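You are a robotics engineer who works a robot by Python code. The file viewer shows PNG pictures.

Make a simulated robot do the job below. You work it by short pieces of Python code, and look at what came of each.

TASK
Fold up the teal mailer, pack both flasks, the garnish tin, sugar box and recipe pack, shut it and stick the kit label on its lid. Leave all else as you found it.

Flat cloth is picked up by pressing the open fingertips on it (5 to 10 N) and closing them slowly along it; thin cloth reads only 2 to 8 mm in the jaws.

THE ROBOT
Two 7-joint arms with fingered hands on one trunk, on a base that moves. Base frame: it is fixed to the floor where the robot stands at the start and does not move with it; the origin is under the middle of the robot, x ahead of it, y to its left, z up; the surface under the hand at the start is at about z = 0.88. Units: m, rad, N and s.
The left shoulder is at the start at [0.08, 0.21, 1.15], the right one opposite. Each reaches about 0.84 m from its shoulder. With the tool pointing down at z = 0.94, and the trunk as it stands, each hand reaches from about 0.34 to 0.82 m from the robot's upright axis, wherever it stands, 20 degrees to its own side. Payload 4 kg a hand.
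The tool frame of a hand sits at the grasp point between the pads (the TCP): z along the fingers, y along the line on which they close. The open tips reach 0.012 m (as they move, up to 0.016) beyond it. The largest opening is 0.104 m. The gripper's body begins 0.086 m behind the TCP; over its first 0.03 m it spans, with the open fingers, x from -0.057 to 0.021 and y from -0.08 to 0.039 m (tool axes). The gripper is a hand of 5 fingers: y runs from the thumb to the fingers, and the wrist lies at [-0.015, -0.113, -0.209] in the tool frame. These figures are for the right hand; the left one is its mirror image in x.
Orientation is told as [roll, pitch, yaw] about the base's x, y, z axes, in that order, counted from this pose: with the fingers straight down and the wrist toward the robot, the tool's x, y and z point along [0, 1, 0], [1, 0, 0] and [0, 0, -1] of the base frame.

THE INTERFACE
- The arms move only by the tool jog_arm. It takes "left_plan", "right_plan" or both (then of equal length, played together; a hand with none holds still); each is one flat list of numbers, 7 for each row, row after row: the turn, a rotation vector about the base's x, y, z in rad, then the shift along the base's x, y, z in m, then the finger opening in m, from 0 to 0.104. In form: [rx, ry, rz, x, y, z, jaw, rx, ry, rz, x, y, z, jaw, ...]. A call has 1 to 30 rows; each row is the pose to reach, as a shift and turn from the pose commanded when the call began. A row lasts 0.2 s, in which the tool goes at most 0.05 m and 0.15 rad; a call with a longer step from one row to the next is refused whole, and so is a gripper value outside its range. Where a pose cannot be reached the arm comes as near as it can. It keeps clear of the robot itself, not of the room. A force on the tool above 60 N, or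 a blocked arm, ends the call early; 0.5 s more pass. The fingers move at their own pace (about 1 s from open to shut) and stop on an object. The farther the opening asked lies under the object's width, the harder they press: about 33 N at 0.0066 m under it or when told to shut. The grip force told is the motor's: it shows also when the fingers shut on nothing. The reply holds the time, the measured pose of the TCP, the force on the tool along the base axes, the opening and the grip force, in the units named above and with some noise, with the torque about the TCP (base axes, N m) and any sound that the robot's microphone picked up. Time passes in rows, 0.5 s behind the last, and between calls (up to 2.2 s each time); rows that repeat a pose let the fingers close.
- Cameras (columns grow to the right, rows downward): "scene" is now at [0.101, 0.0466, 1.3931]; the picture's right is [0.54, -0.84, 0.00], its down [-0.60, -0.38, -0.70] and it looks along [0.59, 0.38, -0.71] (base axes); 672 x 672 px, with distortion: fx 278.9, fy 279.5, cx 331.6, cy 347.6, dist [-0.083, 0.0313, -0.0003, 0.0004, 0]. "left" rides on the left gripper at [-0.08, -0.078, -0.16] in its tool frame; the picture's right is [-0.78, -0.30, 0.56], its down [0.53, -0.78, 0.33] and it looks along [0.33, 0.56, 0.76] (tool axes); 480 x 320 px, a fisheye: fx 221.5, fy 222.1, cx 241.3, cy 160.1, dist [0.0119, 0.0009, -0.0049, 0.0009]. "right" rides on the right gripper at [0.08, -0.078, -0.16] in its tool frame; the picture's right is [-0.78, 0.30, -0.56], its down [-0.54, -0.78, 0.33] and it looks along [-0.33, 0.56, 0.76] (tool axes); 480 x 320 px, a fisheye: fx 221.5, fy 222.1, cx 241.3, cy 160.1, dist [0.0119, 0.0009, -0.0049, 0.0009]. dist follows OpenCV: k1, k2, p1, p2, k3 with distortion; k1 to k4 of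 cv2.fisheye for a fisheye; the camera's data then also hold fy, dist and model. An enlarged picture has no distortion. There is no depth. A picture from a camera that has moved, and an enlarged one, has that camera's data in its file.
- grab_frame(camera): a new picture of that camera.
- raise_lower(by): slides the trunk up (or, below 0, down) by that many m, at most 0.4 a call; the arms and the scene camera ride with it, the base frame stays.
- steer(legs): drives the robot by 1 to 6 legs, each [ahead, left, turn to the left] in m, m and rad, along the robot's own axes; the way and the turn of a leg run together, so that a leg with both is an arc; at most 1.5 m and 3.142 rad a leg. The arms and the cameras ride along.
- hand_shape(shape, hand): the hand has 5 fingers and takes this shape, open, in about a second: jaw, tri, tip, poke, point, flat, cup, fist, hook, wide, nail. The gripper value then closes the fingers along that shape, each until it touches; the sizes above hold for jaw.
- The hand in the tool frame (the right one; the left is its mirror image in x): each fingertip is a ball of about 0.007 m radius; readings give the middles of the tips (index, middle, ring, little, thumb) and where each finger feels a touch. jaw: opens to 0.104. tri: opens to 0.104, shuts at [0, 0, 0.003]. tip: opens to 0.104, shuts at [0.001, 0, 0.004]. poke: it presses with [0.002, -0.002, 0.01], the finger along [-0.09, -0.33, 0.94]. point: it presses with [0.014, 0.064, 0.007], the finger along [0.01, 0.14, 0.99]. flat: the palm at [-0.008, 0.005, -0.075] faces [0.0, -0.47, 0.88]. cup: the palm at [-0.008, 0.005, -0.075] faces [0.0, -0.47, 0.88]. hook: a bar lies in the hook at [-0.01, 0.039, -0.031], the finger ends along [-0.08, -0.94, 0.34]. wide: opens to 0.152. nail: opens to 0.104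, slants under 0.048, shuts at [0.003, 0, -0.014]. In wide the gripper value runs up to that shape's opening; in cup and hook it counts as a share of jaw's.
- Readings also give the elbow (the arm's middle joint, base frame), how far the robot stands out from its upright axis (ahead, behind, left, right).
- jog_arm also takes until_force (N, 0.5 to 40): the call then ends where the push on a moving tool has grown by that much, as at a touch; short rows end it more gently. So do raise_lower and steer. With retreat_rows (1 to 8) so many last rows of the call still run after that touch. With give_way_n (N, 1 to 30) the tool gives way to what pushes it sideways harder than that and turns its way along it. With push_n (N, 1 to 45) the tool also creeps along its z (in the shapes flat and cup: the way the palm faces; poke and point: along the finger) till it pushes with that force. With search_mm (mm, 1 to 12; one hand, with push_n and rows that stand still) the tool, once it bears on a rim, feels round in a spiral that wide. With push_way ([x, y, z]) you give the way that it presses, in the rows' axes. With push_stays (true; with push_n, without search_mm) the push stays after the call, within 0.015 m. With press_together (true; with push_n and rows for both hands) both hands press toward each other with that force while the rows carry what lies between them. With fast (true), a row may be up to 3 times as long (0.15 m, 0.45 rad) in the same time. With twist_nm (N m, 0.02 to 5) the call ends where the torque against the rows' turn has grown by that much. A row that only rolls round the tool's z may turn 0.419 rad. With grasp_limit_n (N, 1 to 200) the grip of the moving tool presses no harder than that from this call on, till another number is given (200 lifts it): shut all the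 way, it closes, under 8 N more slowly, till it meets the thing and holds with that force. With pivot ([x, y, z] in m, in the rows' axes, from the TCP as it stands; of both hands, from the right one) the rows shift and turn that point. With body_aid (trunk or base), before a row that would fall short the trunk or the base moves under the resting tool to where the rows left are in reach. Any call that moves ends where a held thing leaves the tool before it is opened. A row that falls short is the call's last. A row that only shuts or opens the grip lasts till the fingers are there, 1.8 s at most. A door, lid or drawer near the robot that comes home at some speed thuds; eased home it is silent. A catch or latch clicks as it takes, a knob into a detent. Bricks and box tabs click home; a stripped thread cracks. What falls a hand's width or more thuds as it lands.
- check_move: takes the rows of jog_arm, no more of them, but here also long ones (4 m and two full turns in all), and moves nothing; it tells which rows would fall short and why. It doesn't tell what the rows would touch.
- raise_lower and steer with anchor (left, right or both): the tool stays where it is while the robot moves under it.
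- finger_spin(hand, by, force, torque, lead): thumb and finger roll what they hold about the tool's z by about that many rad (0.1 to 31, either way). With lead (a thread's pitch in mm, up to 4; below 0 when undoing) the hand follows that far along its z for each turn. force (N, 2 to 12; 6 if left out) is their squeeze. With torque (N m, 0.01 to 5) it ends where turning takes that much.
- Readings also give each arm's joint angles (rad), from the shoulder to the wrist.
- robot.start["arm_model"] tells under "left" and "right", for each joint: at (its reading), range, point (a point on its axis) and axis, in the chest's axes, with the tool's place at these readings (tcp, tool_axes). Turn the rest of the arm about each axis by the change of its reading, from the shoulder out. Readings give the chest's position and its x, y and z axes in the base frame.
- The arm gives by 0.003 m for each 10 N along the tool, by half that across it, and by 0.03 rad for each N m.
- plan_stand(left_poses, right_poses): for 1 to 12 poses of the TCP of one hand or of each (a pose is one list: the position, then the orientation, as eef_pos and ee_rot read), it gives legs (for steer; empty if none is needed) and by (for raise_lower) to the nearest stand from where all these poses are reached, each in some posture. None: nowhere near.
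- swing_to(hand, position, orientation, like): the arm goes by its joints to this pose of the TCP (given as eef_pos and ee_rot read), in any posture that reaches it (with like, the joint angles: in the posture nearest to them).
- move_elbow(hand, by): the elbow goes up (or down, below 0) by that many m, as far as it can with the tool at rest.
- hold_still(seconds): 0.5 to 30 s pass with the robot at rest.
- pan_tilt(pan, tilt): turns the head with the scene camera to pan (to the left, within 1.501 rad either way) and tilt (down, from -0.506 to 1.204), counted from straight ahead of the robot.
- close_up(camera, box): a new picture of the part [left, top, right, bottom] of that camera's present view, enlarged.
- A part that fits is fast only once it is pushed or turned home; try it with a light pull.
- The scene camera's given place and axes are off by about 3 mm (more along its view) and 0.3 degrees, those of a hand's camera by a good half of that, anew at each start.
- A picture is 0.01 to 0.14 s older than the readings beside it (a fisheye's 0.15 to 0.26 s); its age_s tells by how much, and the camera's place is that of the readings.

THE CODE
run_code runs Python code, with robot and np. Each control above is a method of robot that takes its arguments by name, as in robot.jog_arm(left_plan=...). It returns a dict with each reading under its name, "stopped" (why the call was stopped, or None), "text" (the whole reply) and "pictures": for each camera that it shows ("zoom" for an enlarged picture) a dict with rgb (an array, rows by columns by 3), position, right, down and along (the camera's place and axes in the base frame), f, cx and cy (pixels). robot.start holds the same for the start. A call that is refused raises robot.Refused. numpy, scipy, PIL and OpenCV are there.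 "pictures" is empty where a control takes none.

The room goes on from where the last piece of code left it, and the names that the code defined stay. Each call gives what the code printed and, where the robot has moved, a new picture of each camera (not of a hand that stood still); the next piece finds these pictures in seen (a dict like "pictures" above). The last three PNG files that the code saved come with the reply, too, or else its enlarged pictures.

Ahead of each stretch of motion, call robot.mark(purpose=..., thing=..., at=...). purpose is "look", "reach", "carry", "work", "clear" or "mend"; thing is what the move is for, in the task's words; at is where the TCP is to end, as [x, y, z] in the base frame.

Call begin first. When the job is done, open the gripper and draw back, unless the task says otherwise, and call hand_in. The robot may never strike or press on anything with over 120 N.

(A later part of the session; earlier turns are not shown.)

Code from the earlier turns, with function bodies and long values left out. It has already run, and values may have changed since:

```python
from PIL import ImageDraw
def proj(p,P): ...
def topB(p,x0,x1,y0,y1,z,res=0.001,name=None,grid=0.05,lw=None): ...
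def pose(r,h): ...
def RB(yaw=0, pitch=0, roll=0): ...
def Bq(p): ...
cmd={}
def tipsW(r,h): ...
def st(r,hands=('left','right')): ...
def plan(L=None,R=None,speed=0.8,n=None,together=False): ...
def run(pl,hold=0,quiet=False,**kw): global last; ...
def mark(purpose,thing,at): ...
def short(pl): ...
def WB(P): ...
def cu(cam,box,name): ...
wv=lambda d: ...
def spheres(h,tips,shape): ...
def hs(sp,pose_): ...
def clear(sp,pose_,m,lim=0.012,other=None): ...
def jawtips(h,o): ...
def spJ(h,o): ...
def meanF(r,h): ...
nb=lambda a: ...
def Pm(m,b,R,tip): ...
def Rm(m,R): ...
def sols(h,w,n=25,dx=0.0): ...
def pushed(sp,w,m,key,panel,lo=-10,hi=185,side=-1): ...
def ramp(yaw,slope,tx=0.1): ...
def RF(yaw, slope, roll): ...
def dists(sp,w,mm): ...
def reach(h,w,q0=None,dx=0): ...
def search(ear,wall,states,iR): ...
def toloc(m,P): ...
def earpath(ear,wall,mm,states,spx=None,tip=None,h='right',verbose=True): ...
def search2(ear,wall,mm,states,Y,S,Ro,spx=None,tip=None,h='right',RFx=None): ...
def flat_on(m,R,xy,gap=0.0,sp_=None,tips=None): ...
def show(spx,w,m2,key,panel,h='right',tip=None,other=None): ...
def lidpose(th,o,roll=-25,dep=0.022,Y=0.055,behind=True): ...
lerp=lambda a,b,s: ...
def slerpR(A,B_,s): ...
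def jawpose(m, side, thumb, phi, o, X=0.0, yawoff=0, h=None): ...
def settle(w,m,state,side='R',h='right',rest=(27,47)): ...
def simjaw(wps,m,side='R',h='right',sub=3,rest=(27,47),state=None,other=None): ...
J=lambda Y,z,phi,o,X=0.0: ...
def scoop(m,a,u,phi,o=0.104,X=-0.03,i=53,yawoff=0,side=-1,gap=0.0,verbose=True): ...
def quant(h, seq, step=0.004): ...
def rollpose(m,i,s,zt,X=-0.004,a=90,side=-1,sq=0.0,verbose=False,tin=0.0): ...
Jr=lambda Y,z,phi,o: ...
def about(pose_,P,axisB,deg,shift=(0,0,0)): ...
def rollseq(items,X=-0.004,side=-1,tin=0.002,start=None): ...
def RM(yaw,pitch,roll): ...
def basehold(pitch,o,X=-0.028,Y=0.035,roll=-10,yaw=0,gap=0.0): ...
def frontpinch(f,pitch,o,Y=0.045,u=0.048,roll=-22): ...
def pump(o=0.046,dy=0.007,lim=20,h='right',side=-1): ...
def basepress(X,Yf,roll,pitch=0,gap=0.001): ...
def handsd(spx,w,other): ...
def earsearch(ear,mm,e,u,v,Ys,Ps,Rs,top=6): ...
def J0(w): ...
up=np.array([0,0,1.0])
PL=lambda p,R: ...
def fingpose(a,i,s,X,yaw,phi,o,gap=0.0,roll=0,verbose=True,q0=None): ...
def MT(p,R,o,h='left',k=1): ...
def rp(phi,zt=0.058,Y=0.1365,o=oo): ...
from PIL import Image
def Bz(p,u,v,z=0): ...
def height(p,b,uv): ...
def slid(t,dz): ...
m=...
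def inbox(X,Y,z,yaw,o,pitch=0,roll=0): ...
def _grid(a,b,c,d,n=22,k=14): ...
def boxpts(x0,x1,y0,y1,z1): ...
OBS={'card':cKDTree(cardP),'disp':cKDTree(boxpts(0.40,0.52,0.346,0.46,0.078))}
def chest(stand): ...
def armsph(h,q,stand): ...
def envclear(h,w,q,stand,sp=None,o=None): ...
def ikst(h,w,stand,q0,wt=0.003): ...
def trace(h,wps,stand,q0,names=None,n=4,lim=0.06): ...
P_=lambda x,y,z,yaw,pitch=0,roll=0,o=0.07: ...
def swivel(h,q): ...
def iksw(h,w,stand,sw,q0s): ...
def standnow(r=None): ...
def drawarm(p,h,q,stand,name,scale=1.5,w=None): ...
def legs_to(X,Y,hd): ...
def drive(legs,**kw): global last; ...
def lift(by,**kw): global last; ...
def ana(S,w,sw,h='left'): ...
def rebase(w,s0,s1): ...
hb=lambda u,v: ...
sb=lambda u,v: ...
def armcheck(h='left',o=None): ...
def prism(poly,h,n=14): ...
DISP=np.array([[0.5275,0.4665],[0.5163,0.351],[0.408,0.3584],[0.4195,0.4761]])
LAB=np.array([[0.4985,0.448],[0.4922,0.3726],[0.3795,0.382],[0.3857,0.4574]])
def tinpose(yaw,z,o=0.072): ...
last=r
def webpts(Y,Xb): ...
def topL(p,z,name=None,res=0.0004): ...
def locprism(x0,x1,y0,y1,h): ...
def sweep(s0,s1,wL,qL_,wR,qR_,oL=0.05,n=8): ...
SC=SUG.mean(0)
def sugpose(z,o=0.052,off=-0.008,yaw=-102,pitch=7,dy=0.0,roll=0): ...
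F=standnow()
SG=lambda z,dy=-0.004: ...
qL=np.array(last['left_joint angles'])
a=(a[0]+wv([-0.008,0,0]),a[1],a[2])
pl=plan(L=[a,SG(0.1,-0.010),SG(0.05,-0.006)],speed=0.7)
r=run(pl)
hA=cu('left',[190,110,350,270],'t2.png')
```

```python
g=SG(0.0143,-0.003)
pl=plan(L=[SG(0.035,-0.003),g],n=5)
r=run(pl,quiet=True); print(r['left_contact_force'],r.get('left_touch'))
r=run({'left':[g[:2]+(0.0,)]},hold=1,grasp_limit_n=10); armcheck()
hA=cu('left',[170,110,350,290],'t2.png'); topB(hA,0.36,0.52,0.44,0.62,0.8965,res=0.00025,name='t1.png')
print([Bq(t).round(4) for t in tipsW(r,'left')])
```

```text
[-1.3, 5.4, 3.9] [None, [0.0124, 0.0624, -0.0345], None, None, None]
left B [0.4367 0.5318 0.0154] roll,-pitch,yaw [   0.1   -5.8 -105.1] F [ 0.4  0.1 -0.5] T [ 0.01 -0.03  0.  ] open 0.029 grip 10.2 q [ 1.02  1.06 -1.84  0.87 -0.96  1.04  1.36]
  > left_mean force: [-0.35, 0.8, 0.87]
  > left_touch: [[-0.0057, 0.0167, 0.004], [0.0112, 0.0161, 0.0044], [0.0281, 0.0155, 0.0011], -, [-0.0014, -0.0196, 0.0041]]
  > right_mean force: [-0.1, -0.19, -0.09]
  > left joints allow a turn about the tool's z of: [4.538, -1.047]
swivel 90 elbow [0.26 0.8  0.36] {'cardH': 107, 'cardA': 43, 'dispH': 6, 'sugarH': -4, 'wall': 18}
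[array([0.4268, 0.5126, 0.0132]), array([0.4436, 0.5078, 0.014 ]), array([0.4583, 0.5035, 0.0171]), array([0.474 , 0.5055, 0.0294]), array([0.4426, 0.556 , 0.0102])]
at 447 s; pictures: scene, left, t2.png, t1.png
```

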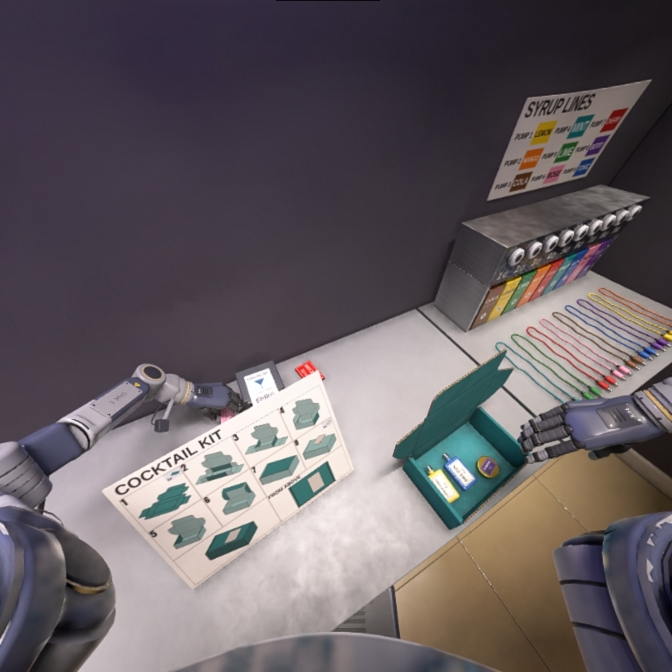

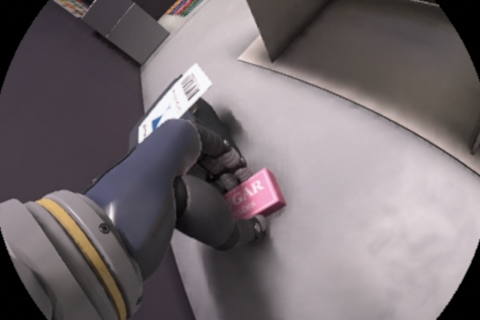

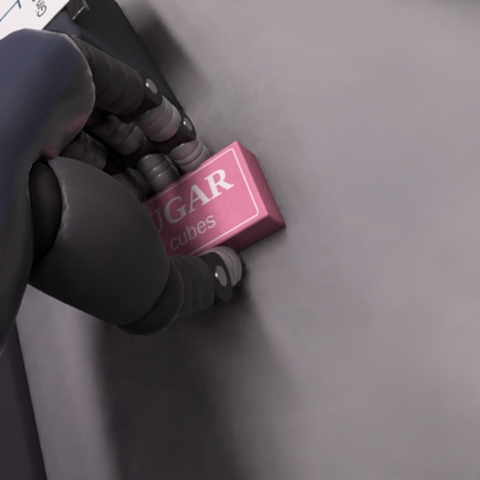

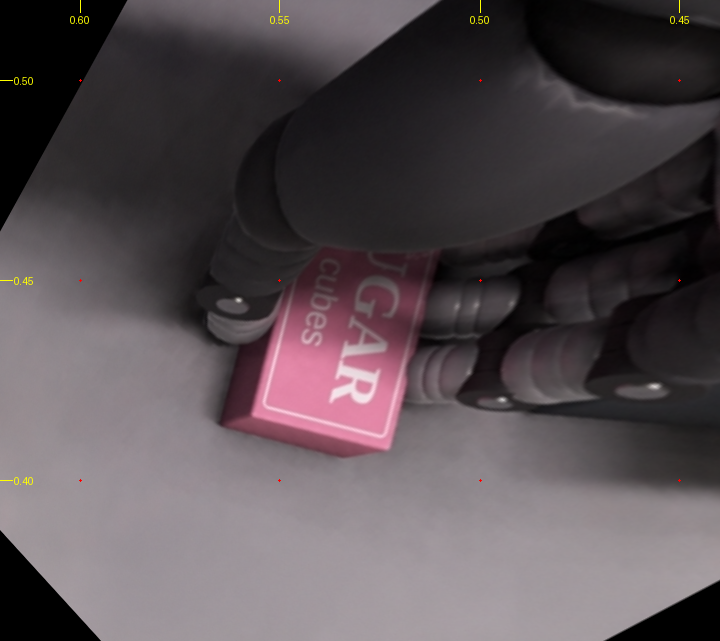

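```python
c=cmd['left']
plcS=inbox(0.018,-0.052,0.0184,-90,0.0,pitch=6)
mark('carry','sugar box',plcS[0])
trav=P_(0.405,0.555,0.322,-104,6,o=0.0)
wl=[(c[0]+wv([-0.001,0.006,0.03]),c[1],0.0),(c[0]+wv([-0.012,0.015,0.15]),c[1],0.0),trav]
pl=plan(L=wl,speed=0.75); print(short(pl))
r=run(pl); armcheck()
sB2=cu('scene',[230,345,330,425],None)
I=Image.fromarray(sB2['rgb']); d=ImageDraw.Draw(I)
for P in [np.r_[p,0.075] for p in DISP]+[np.r_[p,0.078] for p in LAB]:
    u,v=proj(sB2,WB(P))[0]; d.ellipse([u-4,v-4,u+4,v+4],outline='yellow')
I.save('t1.png')
zr=cu('right',[150,120,310,290],None); topL(zr,0.018,'t2.png')
G2=(-0.48,0.11,-6,standnow()[3])
if not r['stopped'] and r['left_opening']>0.02:
    sweep(standnow(),G2,cmd['left']+(0.035,),np.array(last['left_joint angles']),cmd['right']+(0.1,),np.array(last['right_joint angles']))
    r=drive([legs_to(*G2[:3])]); st(r,('left',))
```

```text
10 rows: every row is in reach
left B [0.4052 0.554  0.3212] roll,-pitch,yaw [   0.2   -6.1 -104.2] F [ 0.4 -0.1 -0.1] T [ 0.02  0.03 -0.01] open 0.0292 grip 9.9 q [ 1.32  1.67 -1.6   1.51 -0.77  1.24  1.9 ]
  > left_touch: [[-0.0055, 0.0162, 0.0041], [0.0118, 0.0159, 0.0038], [0.028, 0.0161, 0.001], -, [-0.0003, -0.0207, 0.0025]]
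  > left joints allow a turn about the tool's z of: [1.571, -0.524]
swivel 85 elbow [0.23 0.89 0.53] {'wall': 52}
0.00 51 wall 117 boxH | 0.14 83 cardH 141 boxH | 0.29 50 cardH 165 boxH | 0.43 49 cardH 172 boxH | 0.57 81 cardH 186 boxH | 0.71 126 cardH 212 boxH | 0.86 154 boxH 245 boxH | 1.00 150 boxH 283 boxH | 
arrives [-0.0041  0.3602  0.322 ]
stand [-0.484  0.113 -6.617  0.497] None []
left B [-0.0057  0.3544  0.3226] roll,-pitch,yaw [  0.2  -5.7 -80.7] F [-0.2  0.9 -0.7] T [-0.03 -0.01  0.03] open 0.0293 grip 10.2 q [ 1.32  1.67 -1.6   1.51 -0.77  1.24  1.9 ]
  > left_touch: [[-0.0062, 0.0162, 0.0037], [0.0118, 0.0162, 0.0032], [0.0277, 0.0162, 0.0013], -, [-0.0002, -0.0204, 0.0043]]
at 453 s; pictures: scene, right, left, t1.png, t2.png
```

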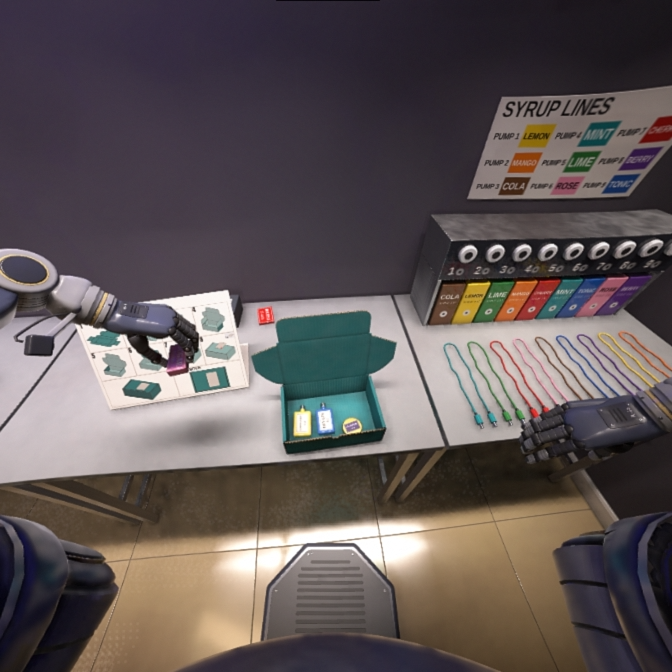

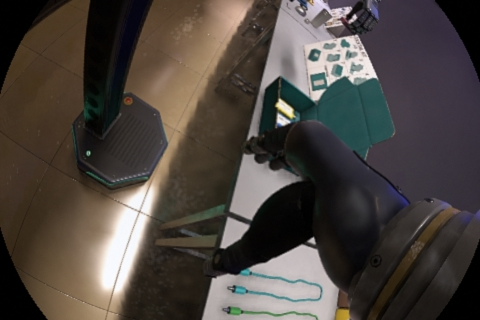

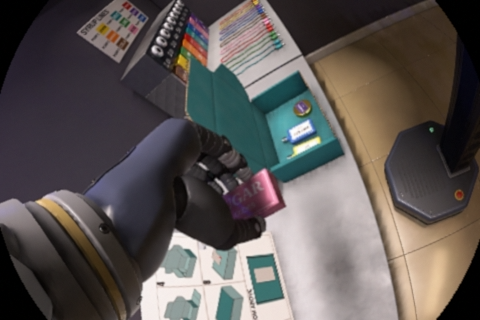

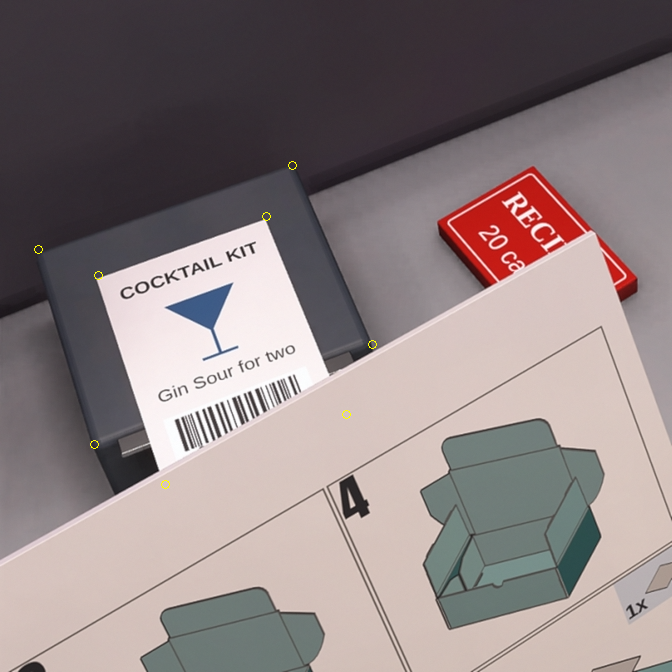

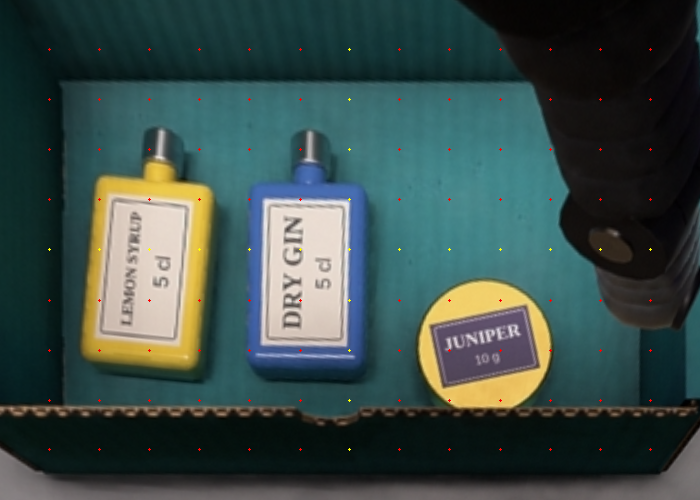

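```python
wl=[inbox(-0.005,0.12,0.21,-87,0.0,6),inbox(0.012,-0.035,0.125,-90,0.0,6),inbox(0.018,-0.051,0.075,-90,0.0,6),inbox(0.019,-0.052,0.024,-90,0.0,6)]
pl=plan(L=wl,speed=0.8); print(short(pl))
for w in pl['left'][-7:]: print(toloc(m,w[0])[0].round(3),clear(spJ('left',0.04),w[:2],m,0.02))
r=run(pl)
c=cmd['left']
r=run({'left':[(c[0]-up*d,c[1],0.0) for d in (0.003,0.005,0.0065,0.008)]},until_force=2.0)
z1=cu('scene',[260,330,410,480],'z1.png')
```

```text
15 rows: every row is in reach
[0.001 0.029 0.167] 
[ 0.006 -0.006  0.149] 
[ 0.011 -0.031  0.127] 
[ 0.016 -0.047  0.095] tuck:wrist 19
[ 0.018 -0.051  0.06 ] b:lit 20 lid:wrist 16 tuck:wrist 14
[ 0.019 -0.052  0.036] b:lit 17 iR:mid 14 lid:wrist 12 tuck:wrist 12
[ 0.019 -0.052  0.021] base:thT 8 b:lit 15 iR:mid 14 lid:wrist 11 tuck:wrist 15 wL:wrist 20 TABLE:thT 11
left B [0.0203 0.0055 0.0221] roll,-pitch,yaw [ -0.3  -6.1 -88.1] F [-0.2 -0.3 -0.4] T [-0.02 -0.   -0.01] open 0.0296 grip 9.3 q [ 0.24  1.07 -1.82  0.9  -1.03  0.6   1.93]
  > left_touch: [[-0.0057, 0.0156, 0.0037], [0.0109, 0.0165, 0.0028], [0.0273, 0.016, 0.0008], -, [-0.0013, -0.0202, 0.0042]]
  > left joints allow a turn about the tool's z of: [0.698, -0.175]
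left B [0.0192 0.0063 0.0186] roll,-pitch,yaw [ -0.3  -6.  -88.1] F [-0.4  0.5 -0.4] T [0.02 0.01 0.02] open 0.0296 grip 9.7 q [ 0.24  1.06 -1.82  0.88 -1.03  0.59  1.92]
  > left_touch: [[-0.0061, 0.0162, 0.0044], [0.0107, 0.0162, 0.0028], [0.0276, 0.0164, 0.0005], -, [0.0004, -0.0202, 0.0033]]
  > left joints allow a turn about the tool's z of: [0.698, -0.349]
  > stopped in row 4 (left hand): the force on the tool changed by as much as was asked; the commanded pose now lies on the row's line, as far along as the tool got
STOPPED stopped in row 4 (left hand): the force on the tool changed by as much as was asked; the commanded pose now lies on the row's line, as far along as the tool got
at 459 s; pictures: scene, left, z1.png
```

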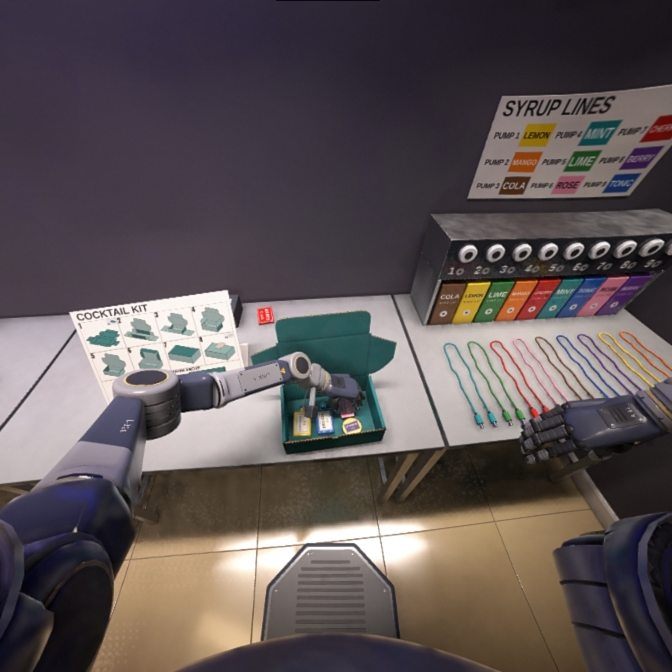

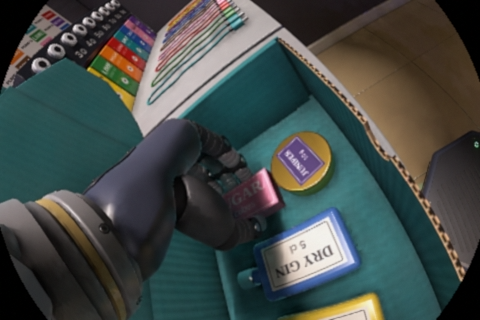

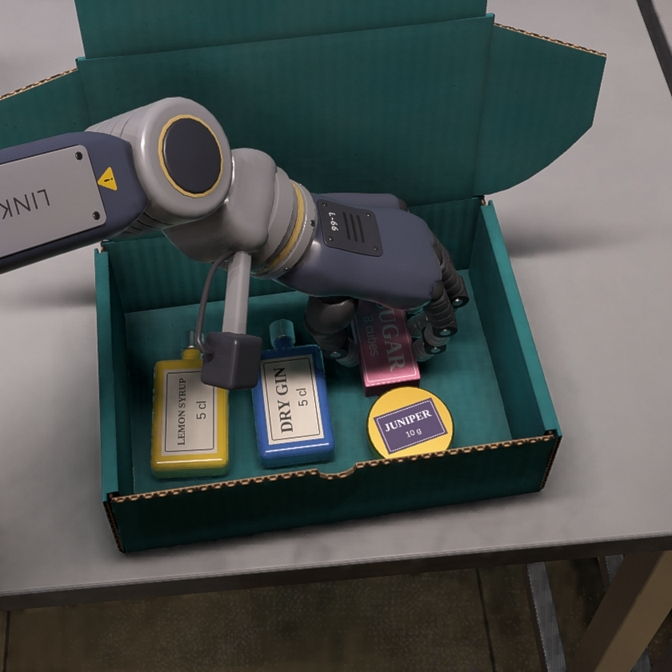

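```python
REC=np.array([[0.5075,0.2330],[0.5005,0.2915],[0.4149,0.2790],[0.4220,0.2215]]); RC=REC.mean(0)
OBS.pop('sugar',None)
def recpose(z,o=0.076,off=-0.004,yaw=-82):
    R=RB(yaw,0,0); return (WB([*RC,z])+R@np.array([off,0,0]),R,o)
G2=standnow(); qT=np.array([1.32,1.67,-1.6,1.51,-0.77,1.24,1.9])
for X,Y,hd in [(-0.135,0.40,-30),(-0.135,0.33,-30),(-0.135,0.26,-30),(-0.16,0.3,-30),(-0.16,0.22,-30),(-0.135,0.2,-20)]:
    s=(X,Y,hd,G2[3]); print(s)
    q=trace('left',[P_(0.44,0.27,0.33,-82),recpose(0.15),recpose(0.013)],s,qT,lim=0.09); print('   swivel',round(swivel('left',q)))
```

```text
(-0.135, 0.4, -30, np.float64(0.4969))
0 True [ 0.84  1.86 -1.78  1.4  -0.92  0.85  2.6 ] elb [0.3  0.65 0.59] d 0.43 {'wall': 57}
1 True [ 0.71  1.48 -1.97  1.19 -1.07  0.61  2.43] elb [0.33 0.61 0.48] d 0.47 {'cardH': 68, 'dispH': 82, 'wall': 40}
2 True [ 0.6   1.13 -1.93  0.85 -1.06  0.55  2.12] elb [0.31 0.58 0.38] d 0.53 {'cardH': 84, 'cardA': 55, 'dispH': 46, 'wall': 40}
   swivel 83
(-0.135, 0.33, -30, np.float64(0.4969))
0 True [ 1.05  1.85 -1.73  1.49 -0.88  0.89  2.47] elb [0.27 0.63 0.58] d 0.41 {'wall': 57}
1 True [ 0.92  1.47 -1.96  1.3  -1.05  0.65  2.31] elb [0.31 0.6  0.48] d 0.45 {'cardH': 68, 'dispH': 82, 'wall': 40}
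2 True [ 0.82  1.13 -1.96  0.97 -1.06  0.58  2.02] elb [0.29 0.57 0.38] d 0.51 {'cardH': 84, 'cardA': 46, 'dispH': 46, 'wall': 40}
   swivel 83
(-0.135, 0.26, -30, np.float64(0.4969))
0 True [ 1.25  1.82 -1.69  1.53 -0.85  0.98  2.32] elb [0.24 0.61 0.58] d 0.41 {'wall': 57}
1 True [ 1.11  1.45 -1.94  1.35 -1.03  0.73  2.16] elb [0.27 0.58 0.47] d 0.44 {'cardH': 68, 'dispH': 82, 'wall': 40}
2 True [ 1.02  1.12 -1.97  1.03 -1.06  0.66  1.88] elb [0.27 0.55 0.37] d 0.50 {'cardH': 84, 'cardA': 32, 'dispH': 46, 'wall': 40}
   swivel 84
(-0.16, 0.3, -30, np.float64(0.4969))
0 True [ 1.09  1.81 -1.71  1.4  -0.87  0.98  2.36] elb [0.25 0.61 0.57] d 0.43 {'wall': 57}
1 True [ 0.96  1.44 -1.91  1.21 -1.01  0.74  2.18] elb [0.27 0.58 0.47] d 0.47 {'cardH': 68, 'dispH': 82, 'wall': 40}
2 True [ 0.85  1.11 -1.9   0.86 -1.02  0.68  1.88] elb [0.26 0.55 0.37] d 0.53 {'cardH': 84, 'cardA': 28, 'dispH': 46, 'wall': 40}
   swivel 85
(-0.16, 0.22, -30, np.float64(0.4969))
0 True [ 1.28  1.78 -1.67  1.41 -0.83  1.08  2.2 ] elb [0.21 0.58 0.56] d 0.43 {'wall': 57}
1 True [ 1.16  1.42 -1.89  1.23 -0.99  0.85  2.01] elb [0.24 0.55 0.46] d 0.47 {'cardH': 68, 'dispH': 82, 'wall': 40}
2 True [ 1.05  1.11 -1.9   0.9  -1.01  0.78  1.73] elb [0.24 0.51 0.37] d 0.52 {'cardH': 84, 'cardA': 16, 'dispH': 46, 'wall': 40}
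   swivel 85
(-0.135, 0.2, -20, np.float64(0.4969))
0 True [ 1.09  1.78 -1.67  1.4  -0.84  1.07  2.21] elb [0.21 0.58 0.56] d 0.43 {'wall': 57}
1 True [ 0.96  1.42 -1.88  1.22 -1.    0.84  2.03] elb [0.24 0.56 0.46] d 0.47 {'cardH': 68, 'dispH': 82, 'wall': 40}
2 True [ 0.85  1.1  -1.89  0.88 -1.01  0.77  1.74] elb [0.24 0.52 0.37] d 0.53 {'cardH': 84, 'cardA': 16, 'dispH': 46, 'wall': 40}
   swivel 86
at 459 s; pictures: none, as the robot has not moved
```

```python
c=cmd['left']; F3=(-0.14,0.36,-30,G2[3])
hov=P_(0.42,0.345,0.325,-90,o=0.074); trav=rebase(hov,F3,G2); print(Bq(trav[0]))
mark('clear','sugar box',c[0]+up*0.11)
r=run({'left':[(c[0],c[1],0.045)]},quiet=True)
mark('reach','recipe pack',recpose(0.013)[0])
wl=[(c[0]+wv([-0.002,0,0.05]),c[1],0.045),(c[0]+wv([-0.015,0.025,0.11]),c[1],0.048),inbox(-0.02,0.11,0.215,-80,0.06,3),trav]
pl=plan(L=wl,speed=0.85); print(short(pl))
print([clear(spJ('left',w[2]),w[:2],m,0.012) for w in pl['left']])
r=run(pl); armcheck()
qL=np.array(last['left_joint angles']); qR=np.array(last['right_joint angles'])
sweep(standnow(),F3,cmd['left']+(0.074,),qL,cmd['right']+(0.1,),qR,oL=0.074,n=10)
z1=cu('scene',[260,330,410,480],'z1.png')
```

```text
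[0.0377 0.32   0.325 ]
14 rows: every row is in reach
['lid:wrist 10 tuck:wrist 11', '', '', '', '', '', '', '', '', '', '', '', '', '']
left B [0.0385 0.3206 0.3252] roll,-pitch,yaw [  0.2   0.1 -66.7] F [-0.6 -0.1 -0.3] T [ 0.01  0.03 -0.01] open 0.0754 grip 0.3 q [ 1.18  1.77 -1.64  1.53 -0.9   1.04  2.29]
  > left joints allow a turn about the tool's z of: [2.443, 0.0]
swivel 79 elbow [-0.26  0.58  0.56] {'boxH': 111}
0.00 111 boxH 289 boxH | 0.11 105 boxH 269 boxH | 0.22 115 boxH 251 boxH | 0.33 85 cardH 234 boxH | 0.44 59 cardH 217 boxH | 0.56 50 cardH 201 boxH | 0.67 53 cardH 188 boxH | 0.78 74 cardH 173 boxH | 0.89 104 cardH 155 boxH | 1.00 67 wall 138 boxH | 
arrives [0.4211 0.3439 0.3263]
at 464 s; pictures: scene, left, z1.png
```

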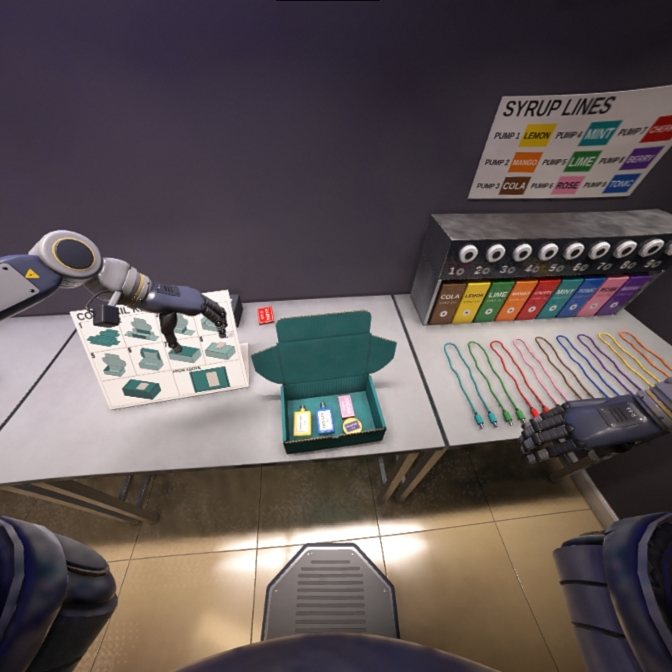

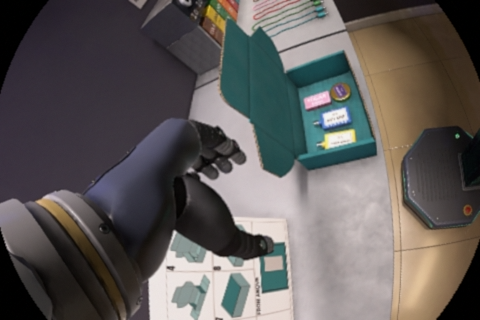

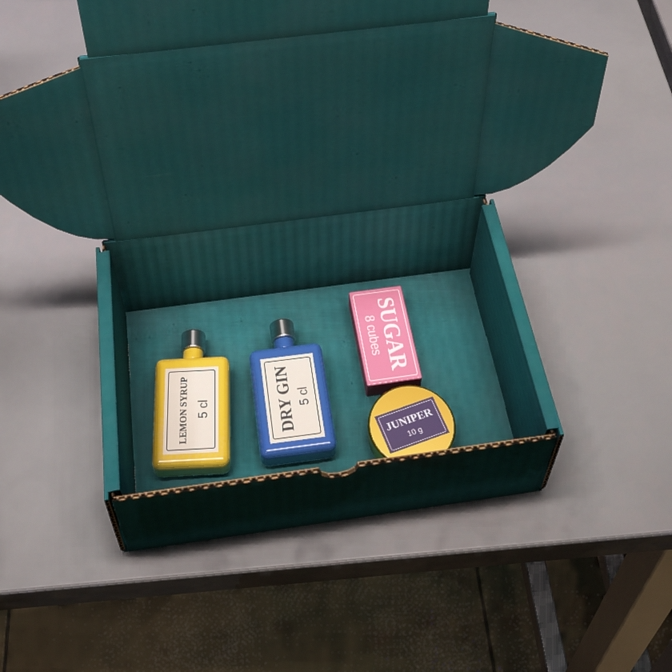

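```python
r=drive([legs_to(*F3[:3])]); armcheck(); F3=standnow()
hA=cu('left',[215,110,345,240],None); topB(hA,0.38,0.54,0.18,0.38,0.892,res=0.00025,name='t2.png')
pl=plan(L=[(recpose(0.2)[0]+wv([-0.003,0.012,0]),recpose(0.2)[1],0.076),recpose(0.1),recpose(0.05)],speed=0.7); print(short(pl))
q=np.array(last['left_joint angles']); mn=1
for w in pl['left']:
    ok,q=ikst('left',w,F3,q); cc,pts=envclear('left',w,q,F3); mn=min(mn,min(cc.values()))
print('min clearance',mn,ok)
if mn>0.025 and 'every row' in short(pl):
    r=run(pl); armcheck()
    hA=cu('left',[190,110,350,270],None); topB(hA,0.38,0.54,0.18,0.38,0.892,res=0.00025,name='t1.png')
    print([Bq(t).round(4) for t in tipsW(r,'left')])
```

```text
stand [ -0.14    0.356 -30.099   0.499] None []
swivel 86 elbow [0.26 0.7  0.53] {'wall': 69}
11 rows: every row is in reach
min clearance 0.04044951068668979 True
left B [0.4554 0.2563 0.0526] roll,-pitch,yaw [ -0.1   0.2 -82.1] F [-0.2  0.1 -0.8] T [-0.01 -0.01  0.  ] open 0.0775 grip 0.0 q [ 0.81  1.17 -1.87  1.05 -1.23  0.63  2.22]
  > left joints allow a turn about the tool's z of: [1.047, -0.175]
swivel 87 elbow [0.3  0.59 0.39] {'cardH': 63, 'cardA': 63, 'dispH': 45, 'wall': 42}
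[array([0.4553, 0.2109, 0.0484]), array([0.4714, 0.2134, 0.0483]), array([0.488 , 0.2144, 0.0518]), array([0.5039, 0.2158, 0.066 ]), array([0.4496, 0.3019, 0.0494])]
at 471 s; pictures: scene, right, left, t2.png, t1.png
```

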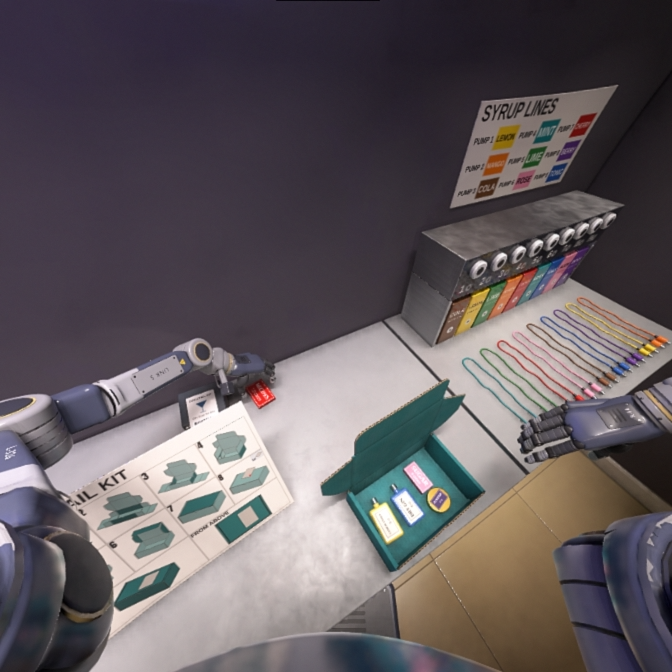

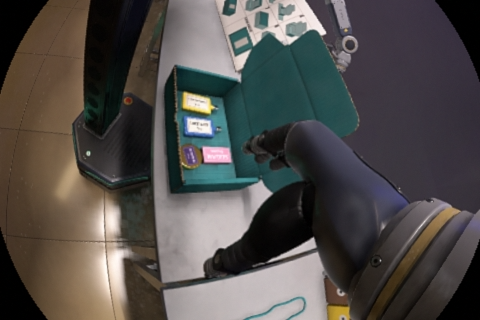

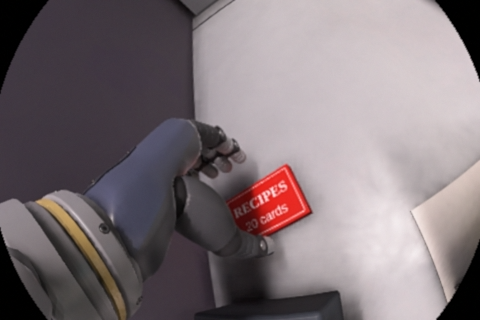

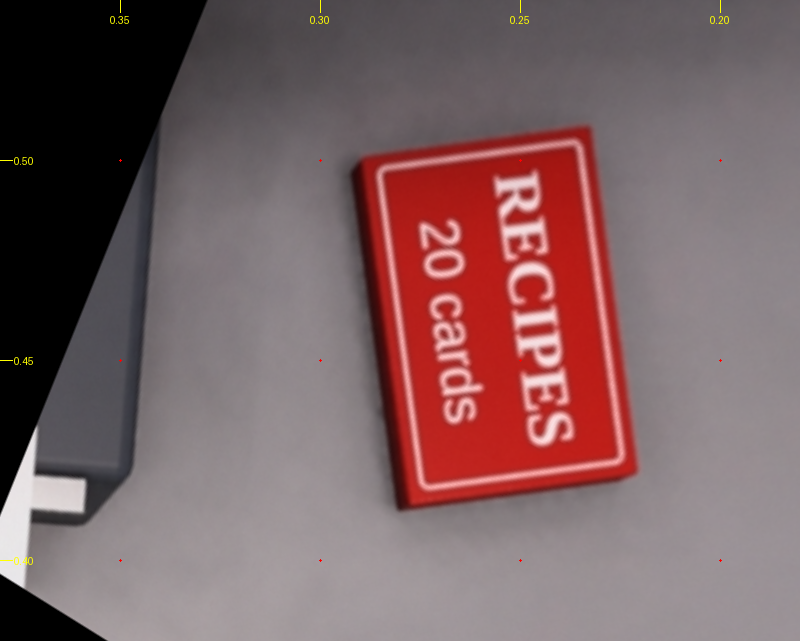

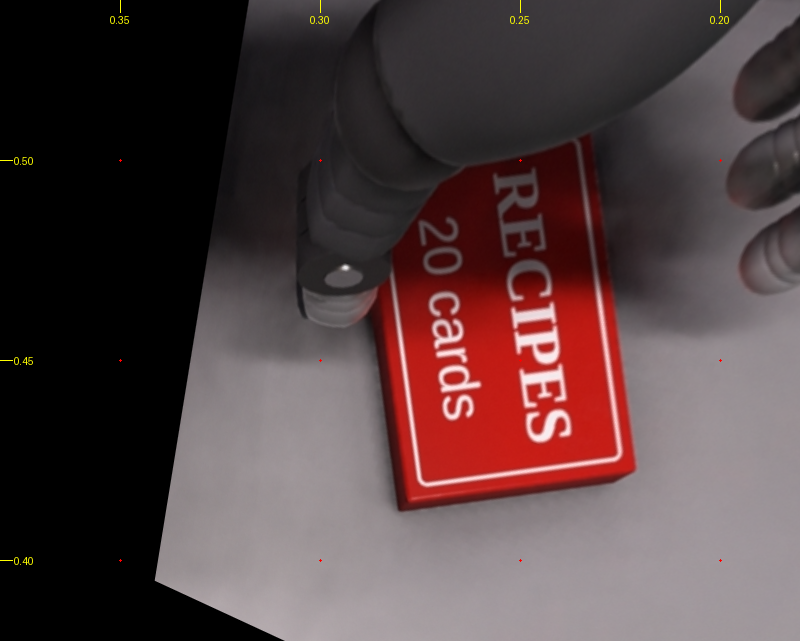

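```python
RC=np.array([0.4615,0.2552]); g=recpose(0.0130)
r=run(plan(L=[g],n=5)); print([Bq(t).round(4) for t in tipsW(r,'left')])
zt=Bq(pose(r,'left')[0])[2]
if zt>0.0142:
    g=(g[0]-up*min(zt-0.0132,0.002),g[1],g[2])
r=run({'left':[g[:2]+(0.0,)]},hold=1,grasp_limit_n=10); armcheck()
print([Bq(t).round(4) for t in tipsW(r,'left')])
hA=cu('left',[170,110,350,290],'t2.png')
```

```text
left B [0.4583 0.2541 0.0154] roll,-pitch,yaw [ -0.1   0.2 -82.1] F [-0.4 -0.5  0.5] T [ 0.02 -0.01  0.01] open 0.0775 grip 0.0 q [ 0.76  1.08 -1.84  0.92 -1.21  0.62  2.1 ]
  > left joints allow a turn about the tool's z of: [0.698, -0.175]
[array([0.4582, 0.2087, 0.0112]), array([0.4743, 0.2112, 0.0111]), array([0.4909, 0.2122, 0.0146]), array([0.5068, 0.2136, 0.0288]), array([0.4524, 0.2996, 0.0122])]
left B [0.4579 0.2564 0.0124] roll,-pitch,yaw [ -0.1   0.2 -82.1] F [ 0.1 -1.  -0.3] T [ 0.01 -0.   -0.01] open 0.0613 grip 0.1 q [ 0.76  1.08 -1.84  0.92 -1.2   0.62  2.09]
  > left joints allow a turn about the tool's z of: [0.698, -0.175]
swivel 90 elbow [0.29 0.58 0.36] {'cardH': 85, 'cardA': 38, 'dispH': 48, 'dispA': 95, 'wall': 39}
[array([0.4568, 0.2177, 0.0084]), array([0.4737, 0.2246, 0.0081]), array([0.4894, 0.2242, 0.012 ]), array([0.5041, 0.2274, 0.0223]), array([0.4521, 0.2952, 0.009 ])]
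at 473 s; pictures: scene, left, t2.png
```

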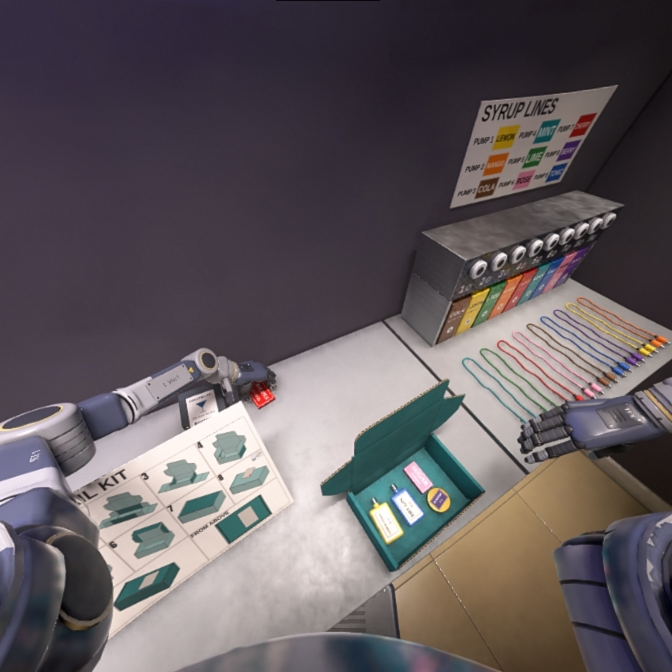

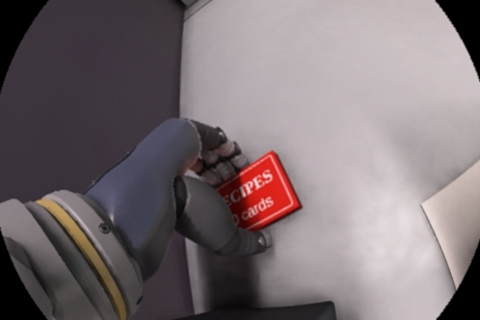

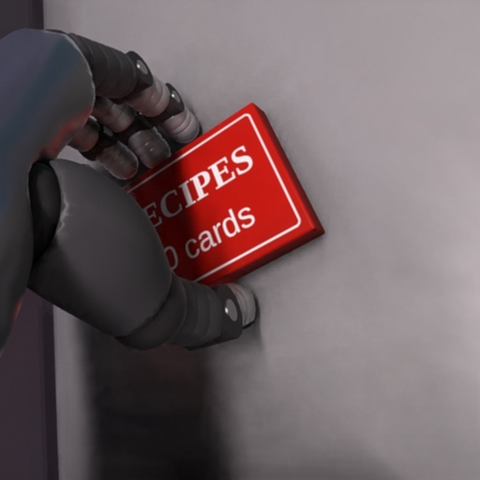

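```python
r=robot.hold_still(seconds=0.5); last=r; st(r,('left',))
print([Bq(t).round(4) for t in tipsW(r,'left')])
hA=cu('left',[170,110,350,290],None); topB(hA,0.38,0.54,0.18,0.38,0.892,res=0.00025,name='t1.png')
c=cmd['left']; G3=(-0.50,0.056,1.9,F3[3])
trav=P_(0.43,0.36,0.325,-92,o=0.0)
wl=[(c[0]+wv([0,0,0.04]),c[1],0.0),(c[0]+wv([0,0.012,0.16]),c[1],0.0),trav]
pl=plan(L=wl,speed=0.75); print(short(pl))
q=np.array(last['left_joint angles']); mn=[]
for w in pl['left']:
    ok,q=ikst('left',w,F3,q); cc,pts=envclear('left',w,q,F3,o=0.06); mn.append(int(1000*min(cc.values())))
print(mn)
sweep(F3,G3,trav,q,cmd['right']+(0.1,),np.array(last['right_joint angles']),oL=0.06,n=10)
w=inbox(-0.014,0.047,0.04,-90,0.06); print(clear(spJ('left',0.066),w[:2],m,0.03))
trace('left',[rebase(trav,F3,G3),inbox(-0.014,0.047,0.12,-90,0.06),w],G3,q)
```

```text
left B [0.4578 0.2564 0.0124] roll,-pitch,yaw [ -0.1   0.2 -82.1] F [-0.6 -0.2  0.3] T [ 0.01 -0.    0.06] open 0.056 grip 6.7 q [ 0.76  1.08 -1.84  0.92 -1.2   0.62  2.09]
  > left_mean force: [0.27, 0.08, 0.39]
  > left_touch: [[-0.0063, 0.0245, 0.0053], -, -, -, [-0.0003, -0.0342, 0.003]]
  > right_mean force: [-0.19, -0.37, -0.11]
[array([0.456 , 0.2253, 0.008 ]), array([0.4732, 0.2246, 0.0078]), array([0.4885, 0.2303, 0.0121]), array([0.5063, 0.2195, 0.024 ]), array([0.4522, 0.296 , 0.0099])]
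11 rows: every row is in reach
[40, 40, 40, 40, 40, 41, 44, 46, 49, 53, 55]
0.00 55 wall 138 boxH | 0.11 103 wall 150 boxH | 0.22 73 cardH 164 boxH | 0.33 50 cardH 180 boxH | 0.44 48 cardH 199 boxH | 0.56 65 cardH 219 boxH | 0.67 101 cardH 236 boxH | 0.78 134 boxH 251 boxH | 0.89 138 boxH 266 boxH | 1.00 156 boxH 282 boxH | 
arrives [-0.0187  0.361   0.325 ]
base:midT 26 iL:thT 25 TABLE:midT 29
0 True [ 1.2   1.68 -1.57  1.46 -0.97  1.16  2.22] elb [-0.35  0.55  0.53] d 0.42 {}
1 True [ 0.52  1.27 -1.82  1.28 -1.22  0.84  2.1 ] elb [-0.19  0.43  0.42] d 0.46 {'boxH': 42}
2 True [ 0.47  1.1  -1.84  1.08 -1.22  0.78  1.92] elb [-0.2   0.41  0.37] d 0.49 {'boxA': 49, 'boxH': 26}
at 474 s; pictures: scene, t1.png
```

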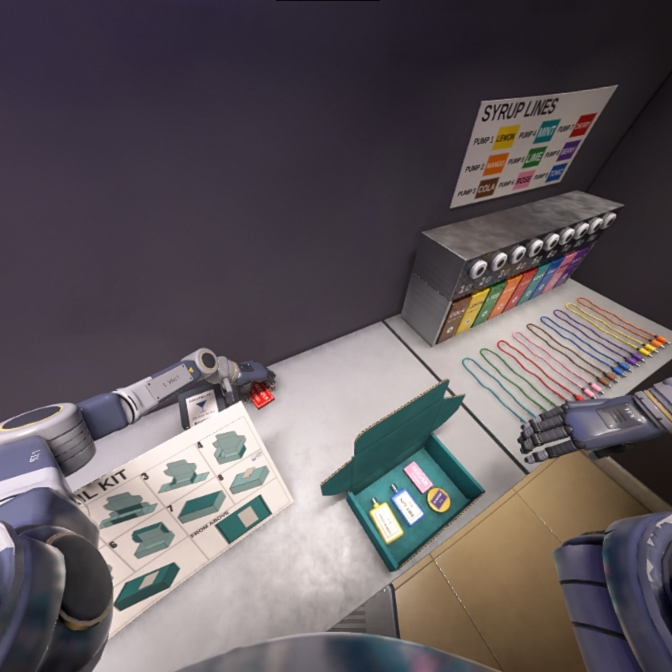

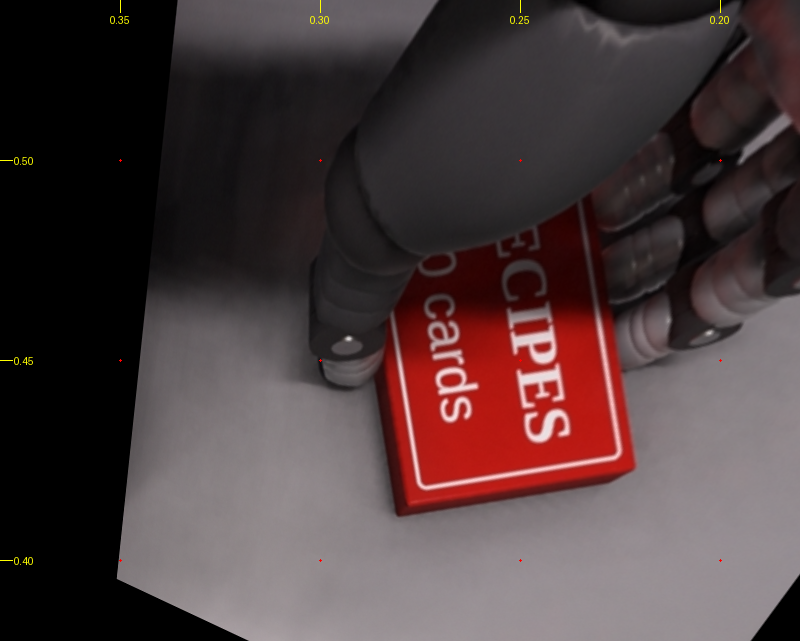

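```python
def drawhand(p,h,w,tips=None,names=('th','idx','mid'),scale=2,name='t1.png'):
    sp=spheres(h,np.array(last[h+'_fingertips']) if tips is None else tips,'jaw'); Ph=hs(sp,w[:2])
    I=Image.fromarray(p['rgb']); I=I.resize((int(I.width*scale),int(I.height*scale)),Image.BICUBIC); d=ImageDraw.Draw(I)
    for c_,rad,n in zip(Ph,sp[1],sp[2]):
        if not n.startswith(names): continue
        C=WB(c_); v=C-np.array(p['position']); v/=np.linalg.norm(v); a=np.cross(v,[0.3,0.2,0.9]); a/=np.linalg.norm(a); b=np.cross(v,a)
        t=np.linspace(0,2*np.pi,30); uv=(proj(p,C+rad*(np.cos(t)[:,None]*a+np.sin(t)[:,None]*b))+0.5)*scale
        d.line([tuple(x) for x in uv],fill='yellow')
    I.save(name)
zr=cu('right',[180,110,360,290],None); drawhand(zr,'right',pose(last,'right'),name='t1.png')
zs=cu('scene',[505,370,645,510],None); drawhand(zs,'right',pose(last,'right'),scale=1.4,name='t2.png')
s=spJ('left',0.104)
for n,p,rr in zip(s[2],s[0],s[1]):
    if n.startswith('th'): print(n,np.round(p,4),round(rr,4))
```

```text
thenar [-0.    -0.032 -0.09 ] 0.017
thenar [-0.     -0.0362 -0.0762] 0.017
thenar [-0.     -0.0404 -0.0624] 0.017
th [-0.    -0.046 -0.044] 0.011
th [-0.     -0.0483 -0.0363] 0.0103
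th [-0.     -0.0507 -0.0287] 0.0097
th [-0.    -0.053 -0.021] 0.009
th [-0.     -0.0553 -0.0133] 0.0083
th [-0.     -0.0577 -0.0057] 0.0077
thT [-0.    -0.06   0.002] 0.007
at 474 s; pictures: t1.png, t2.png
```

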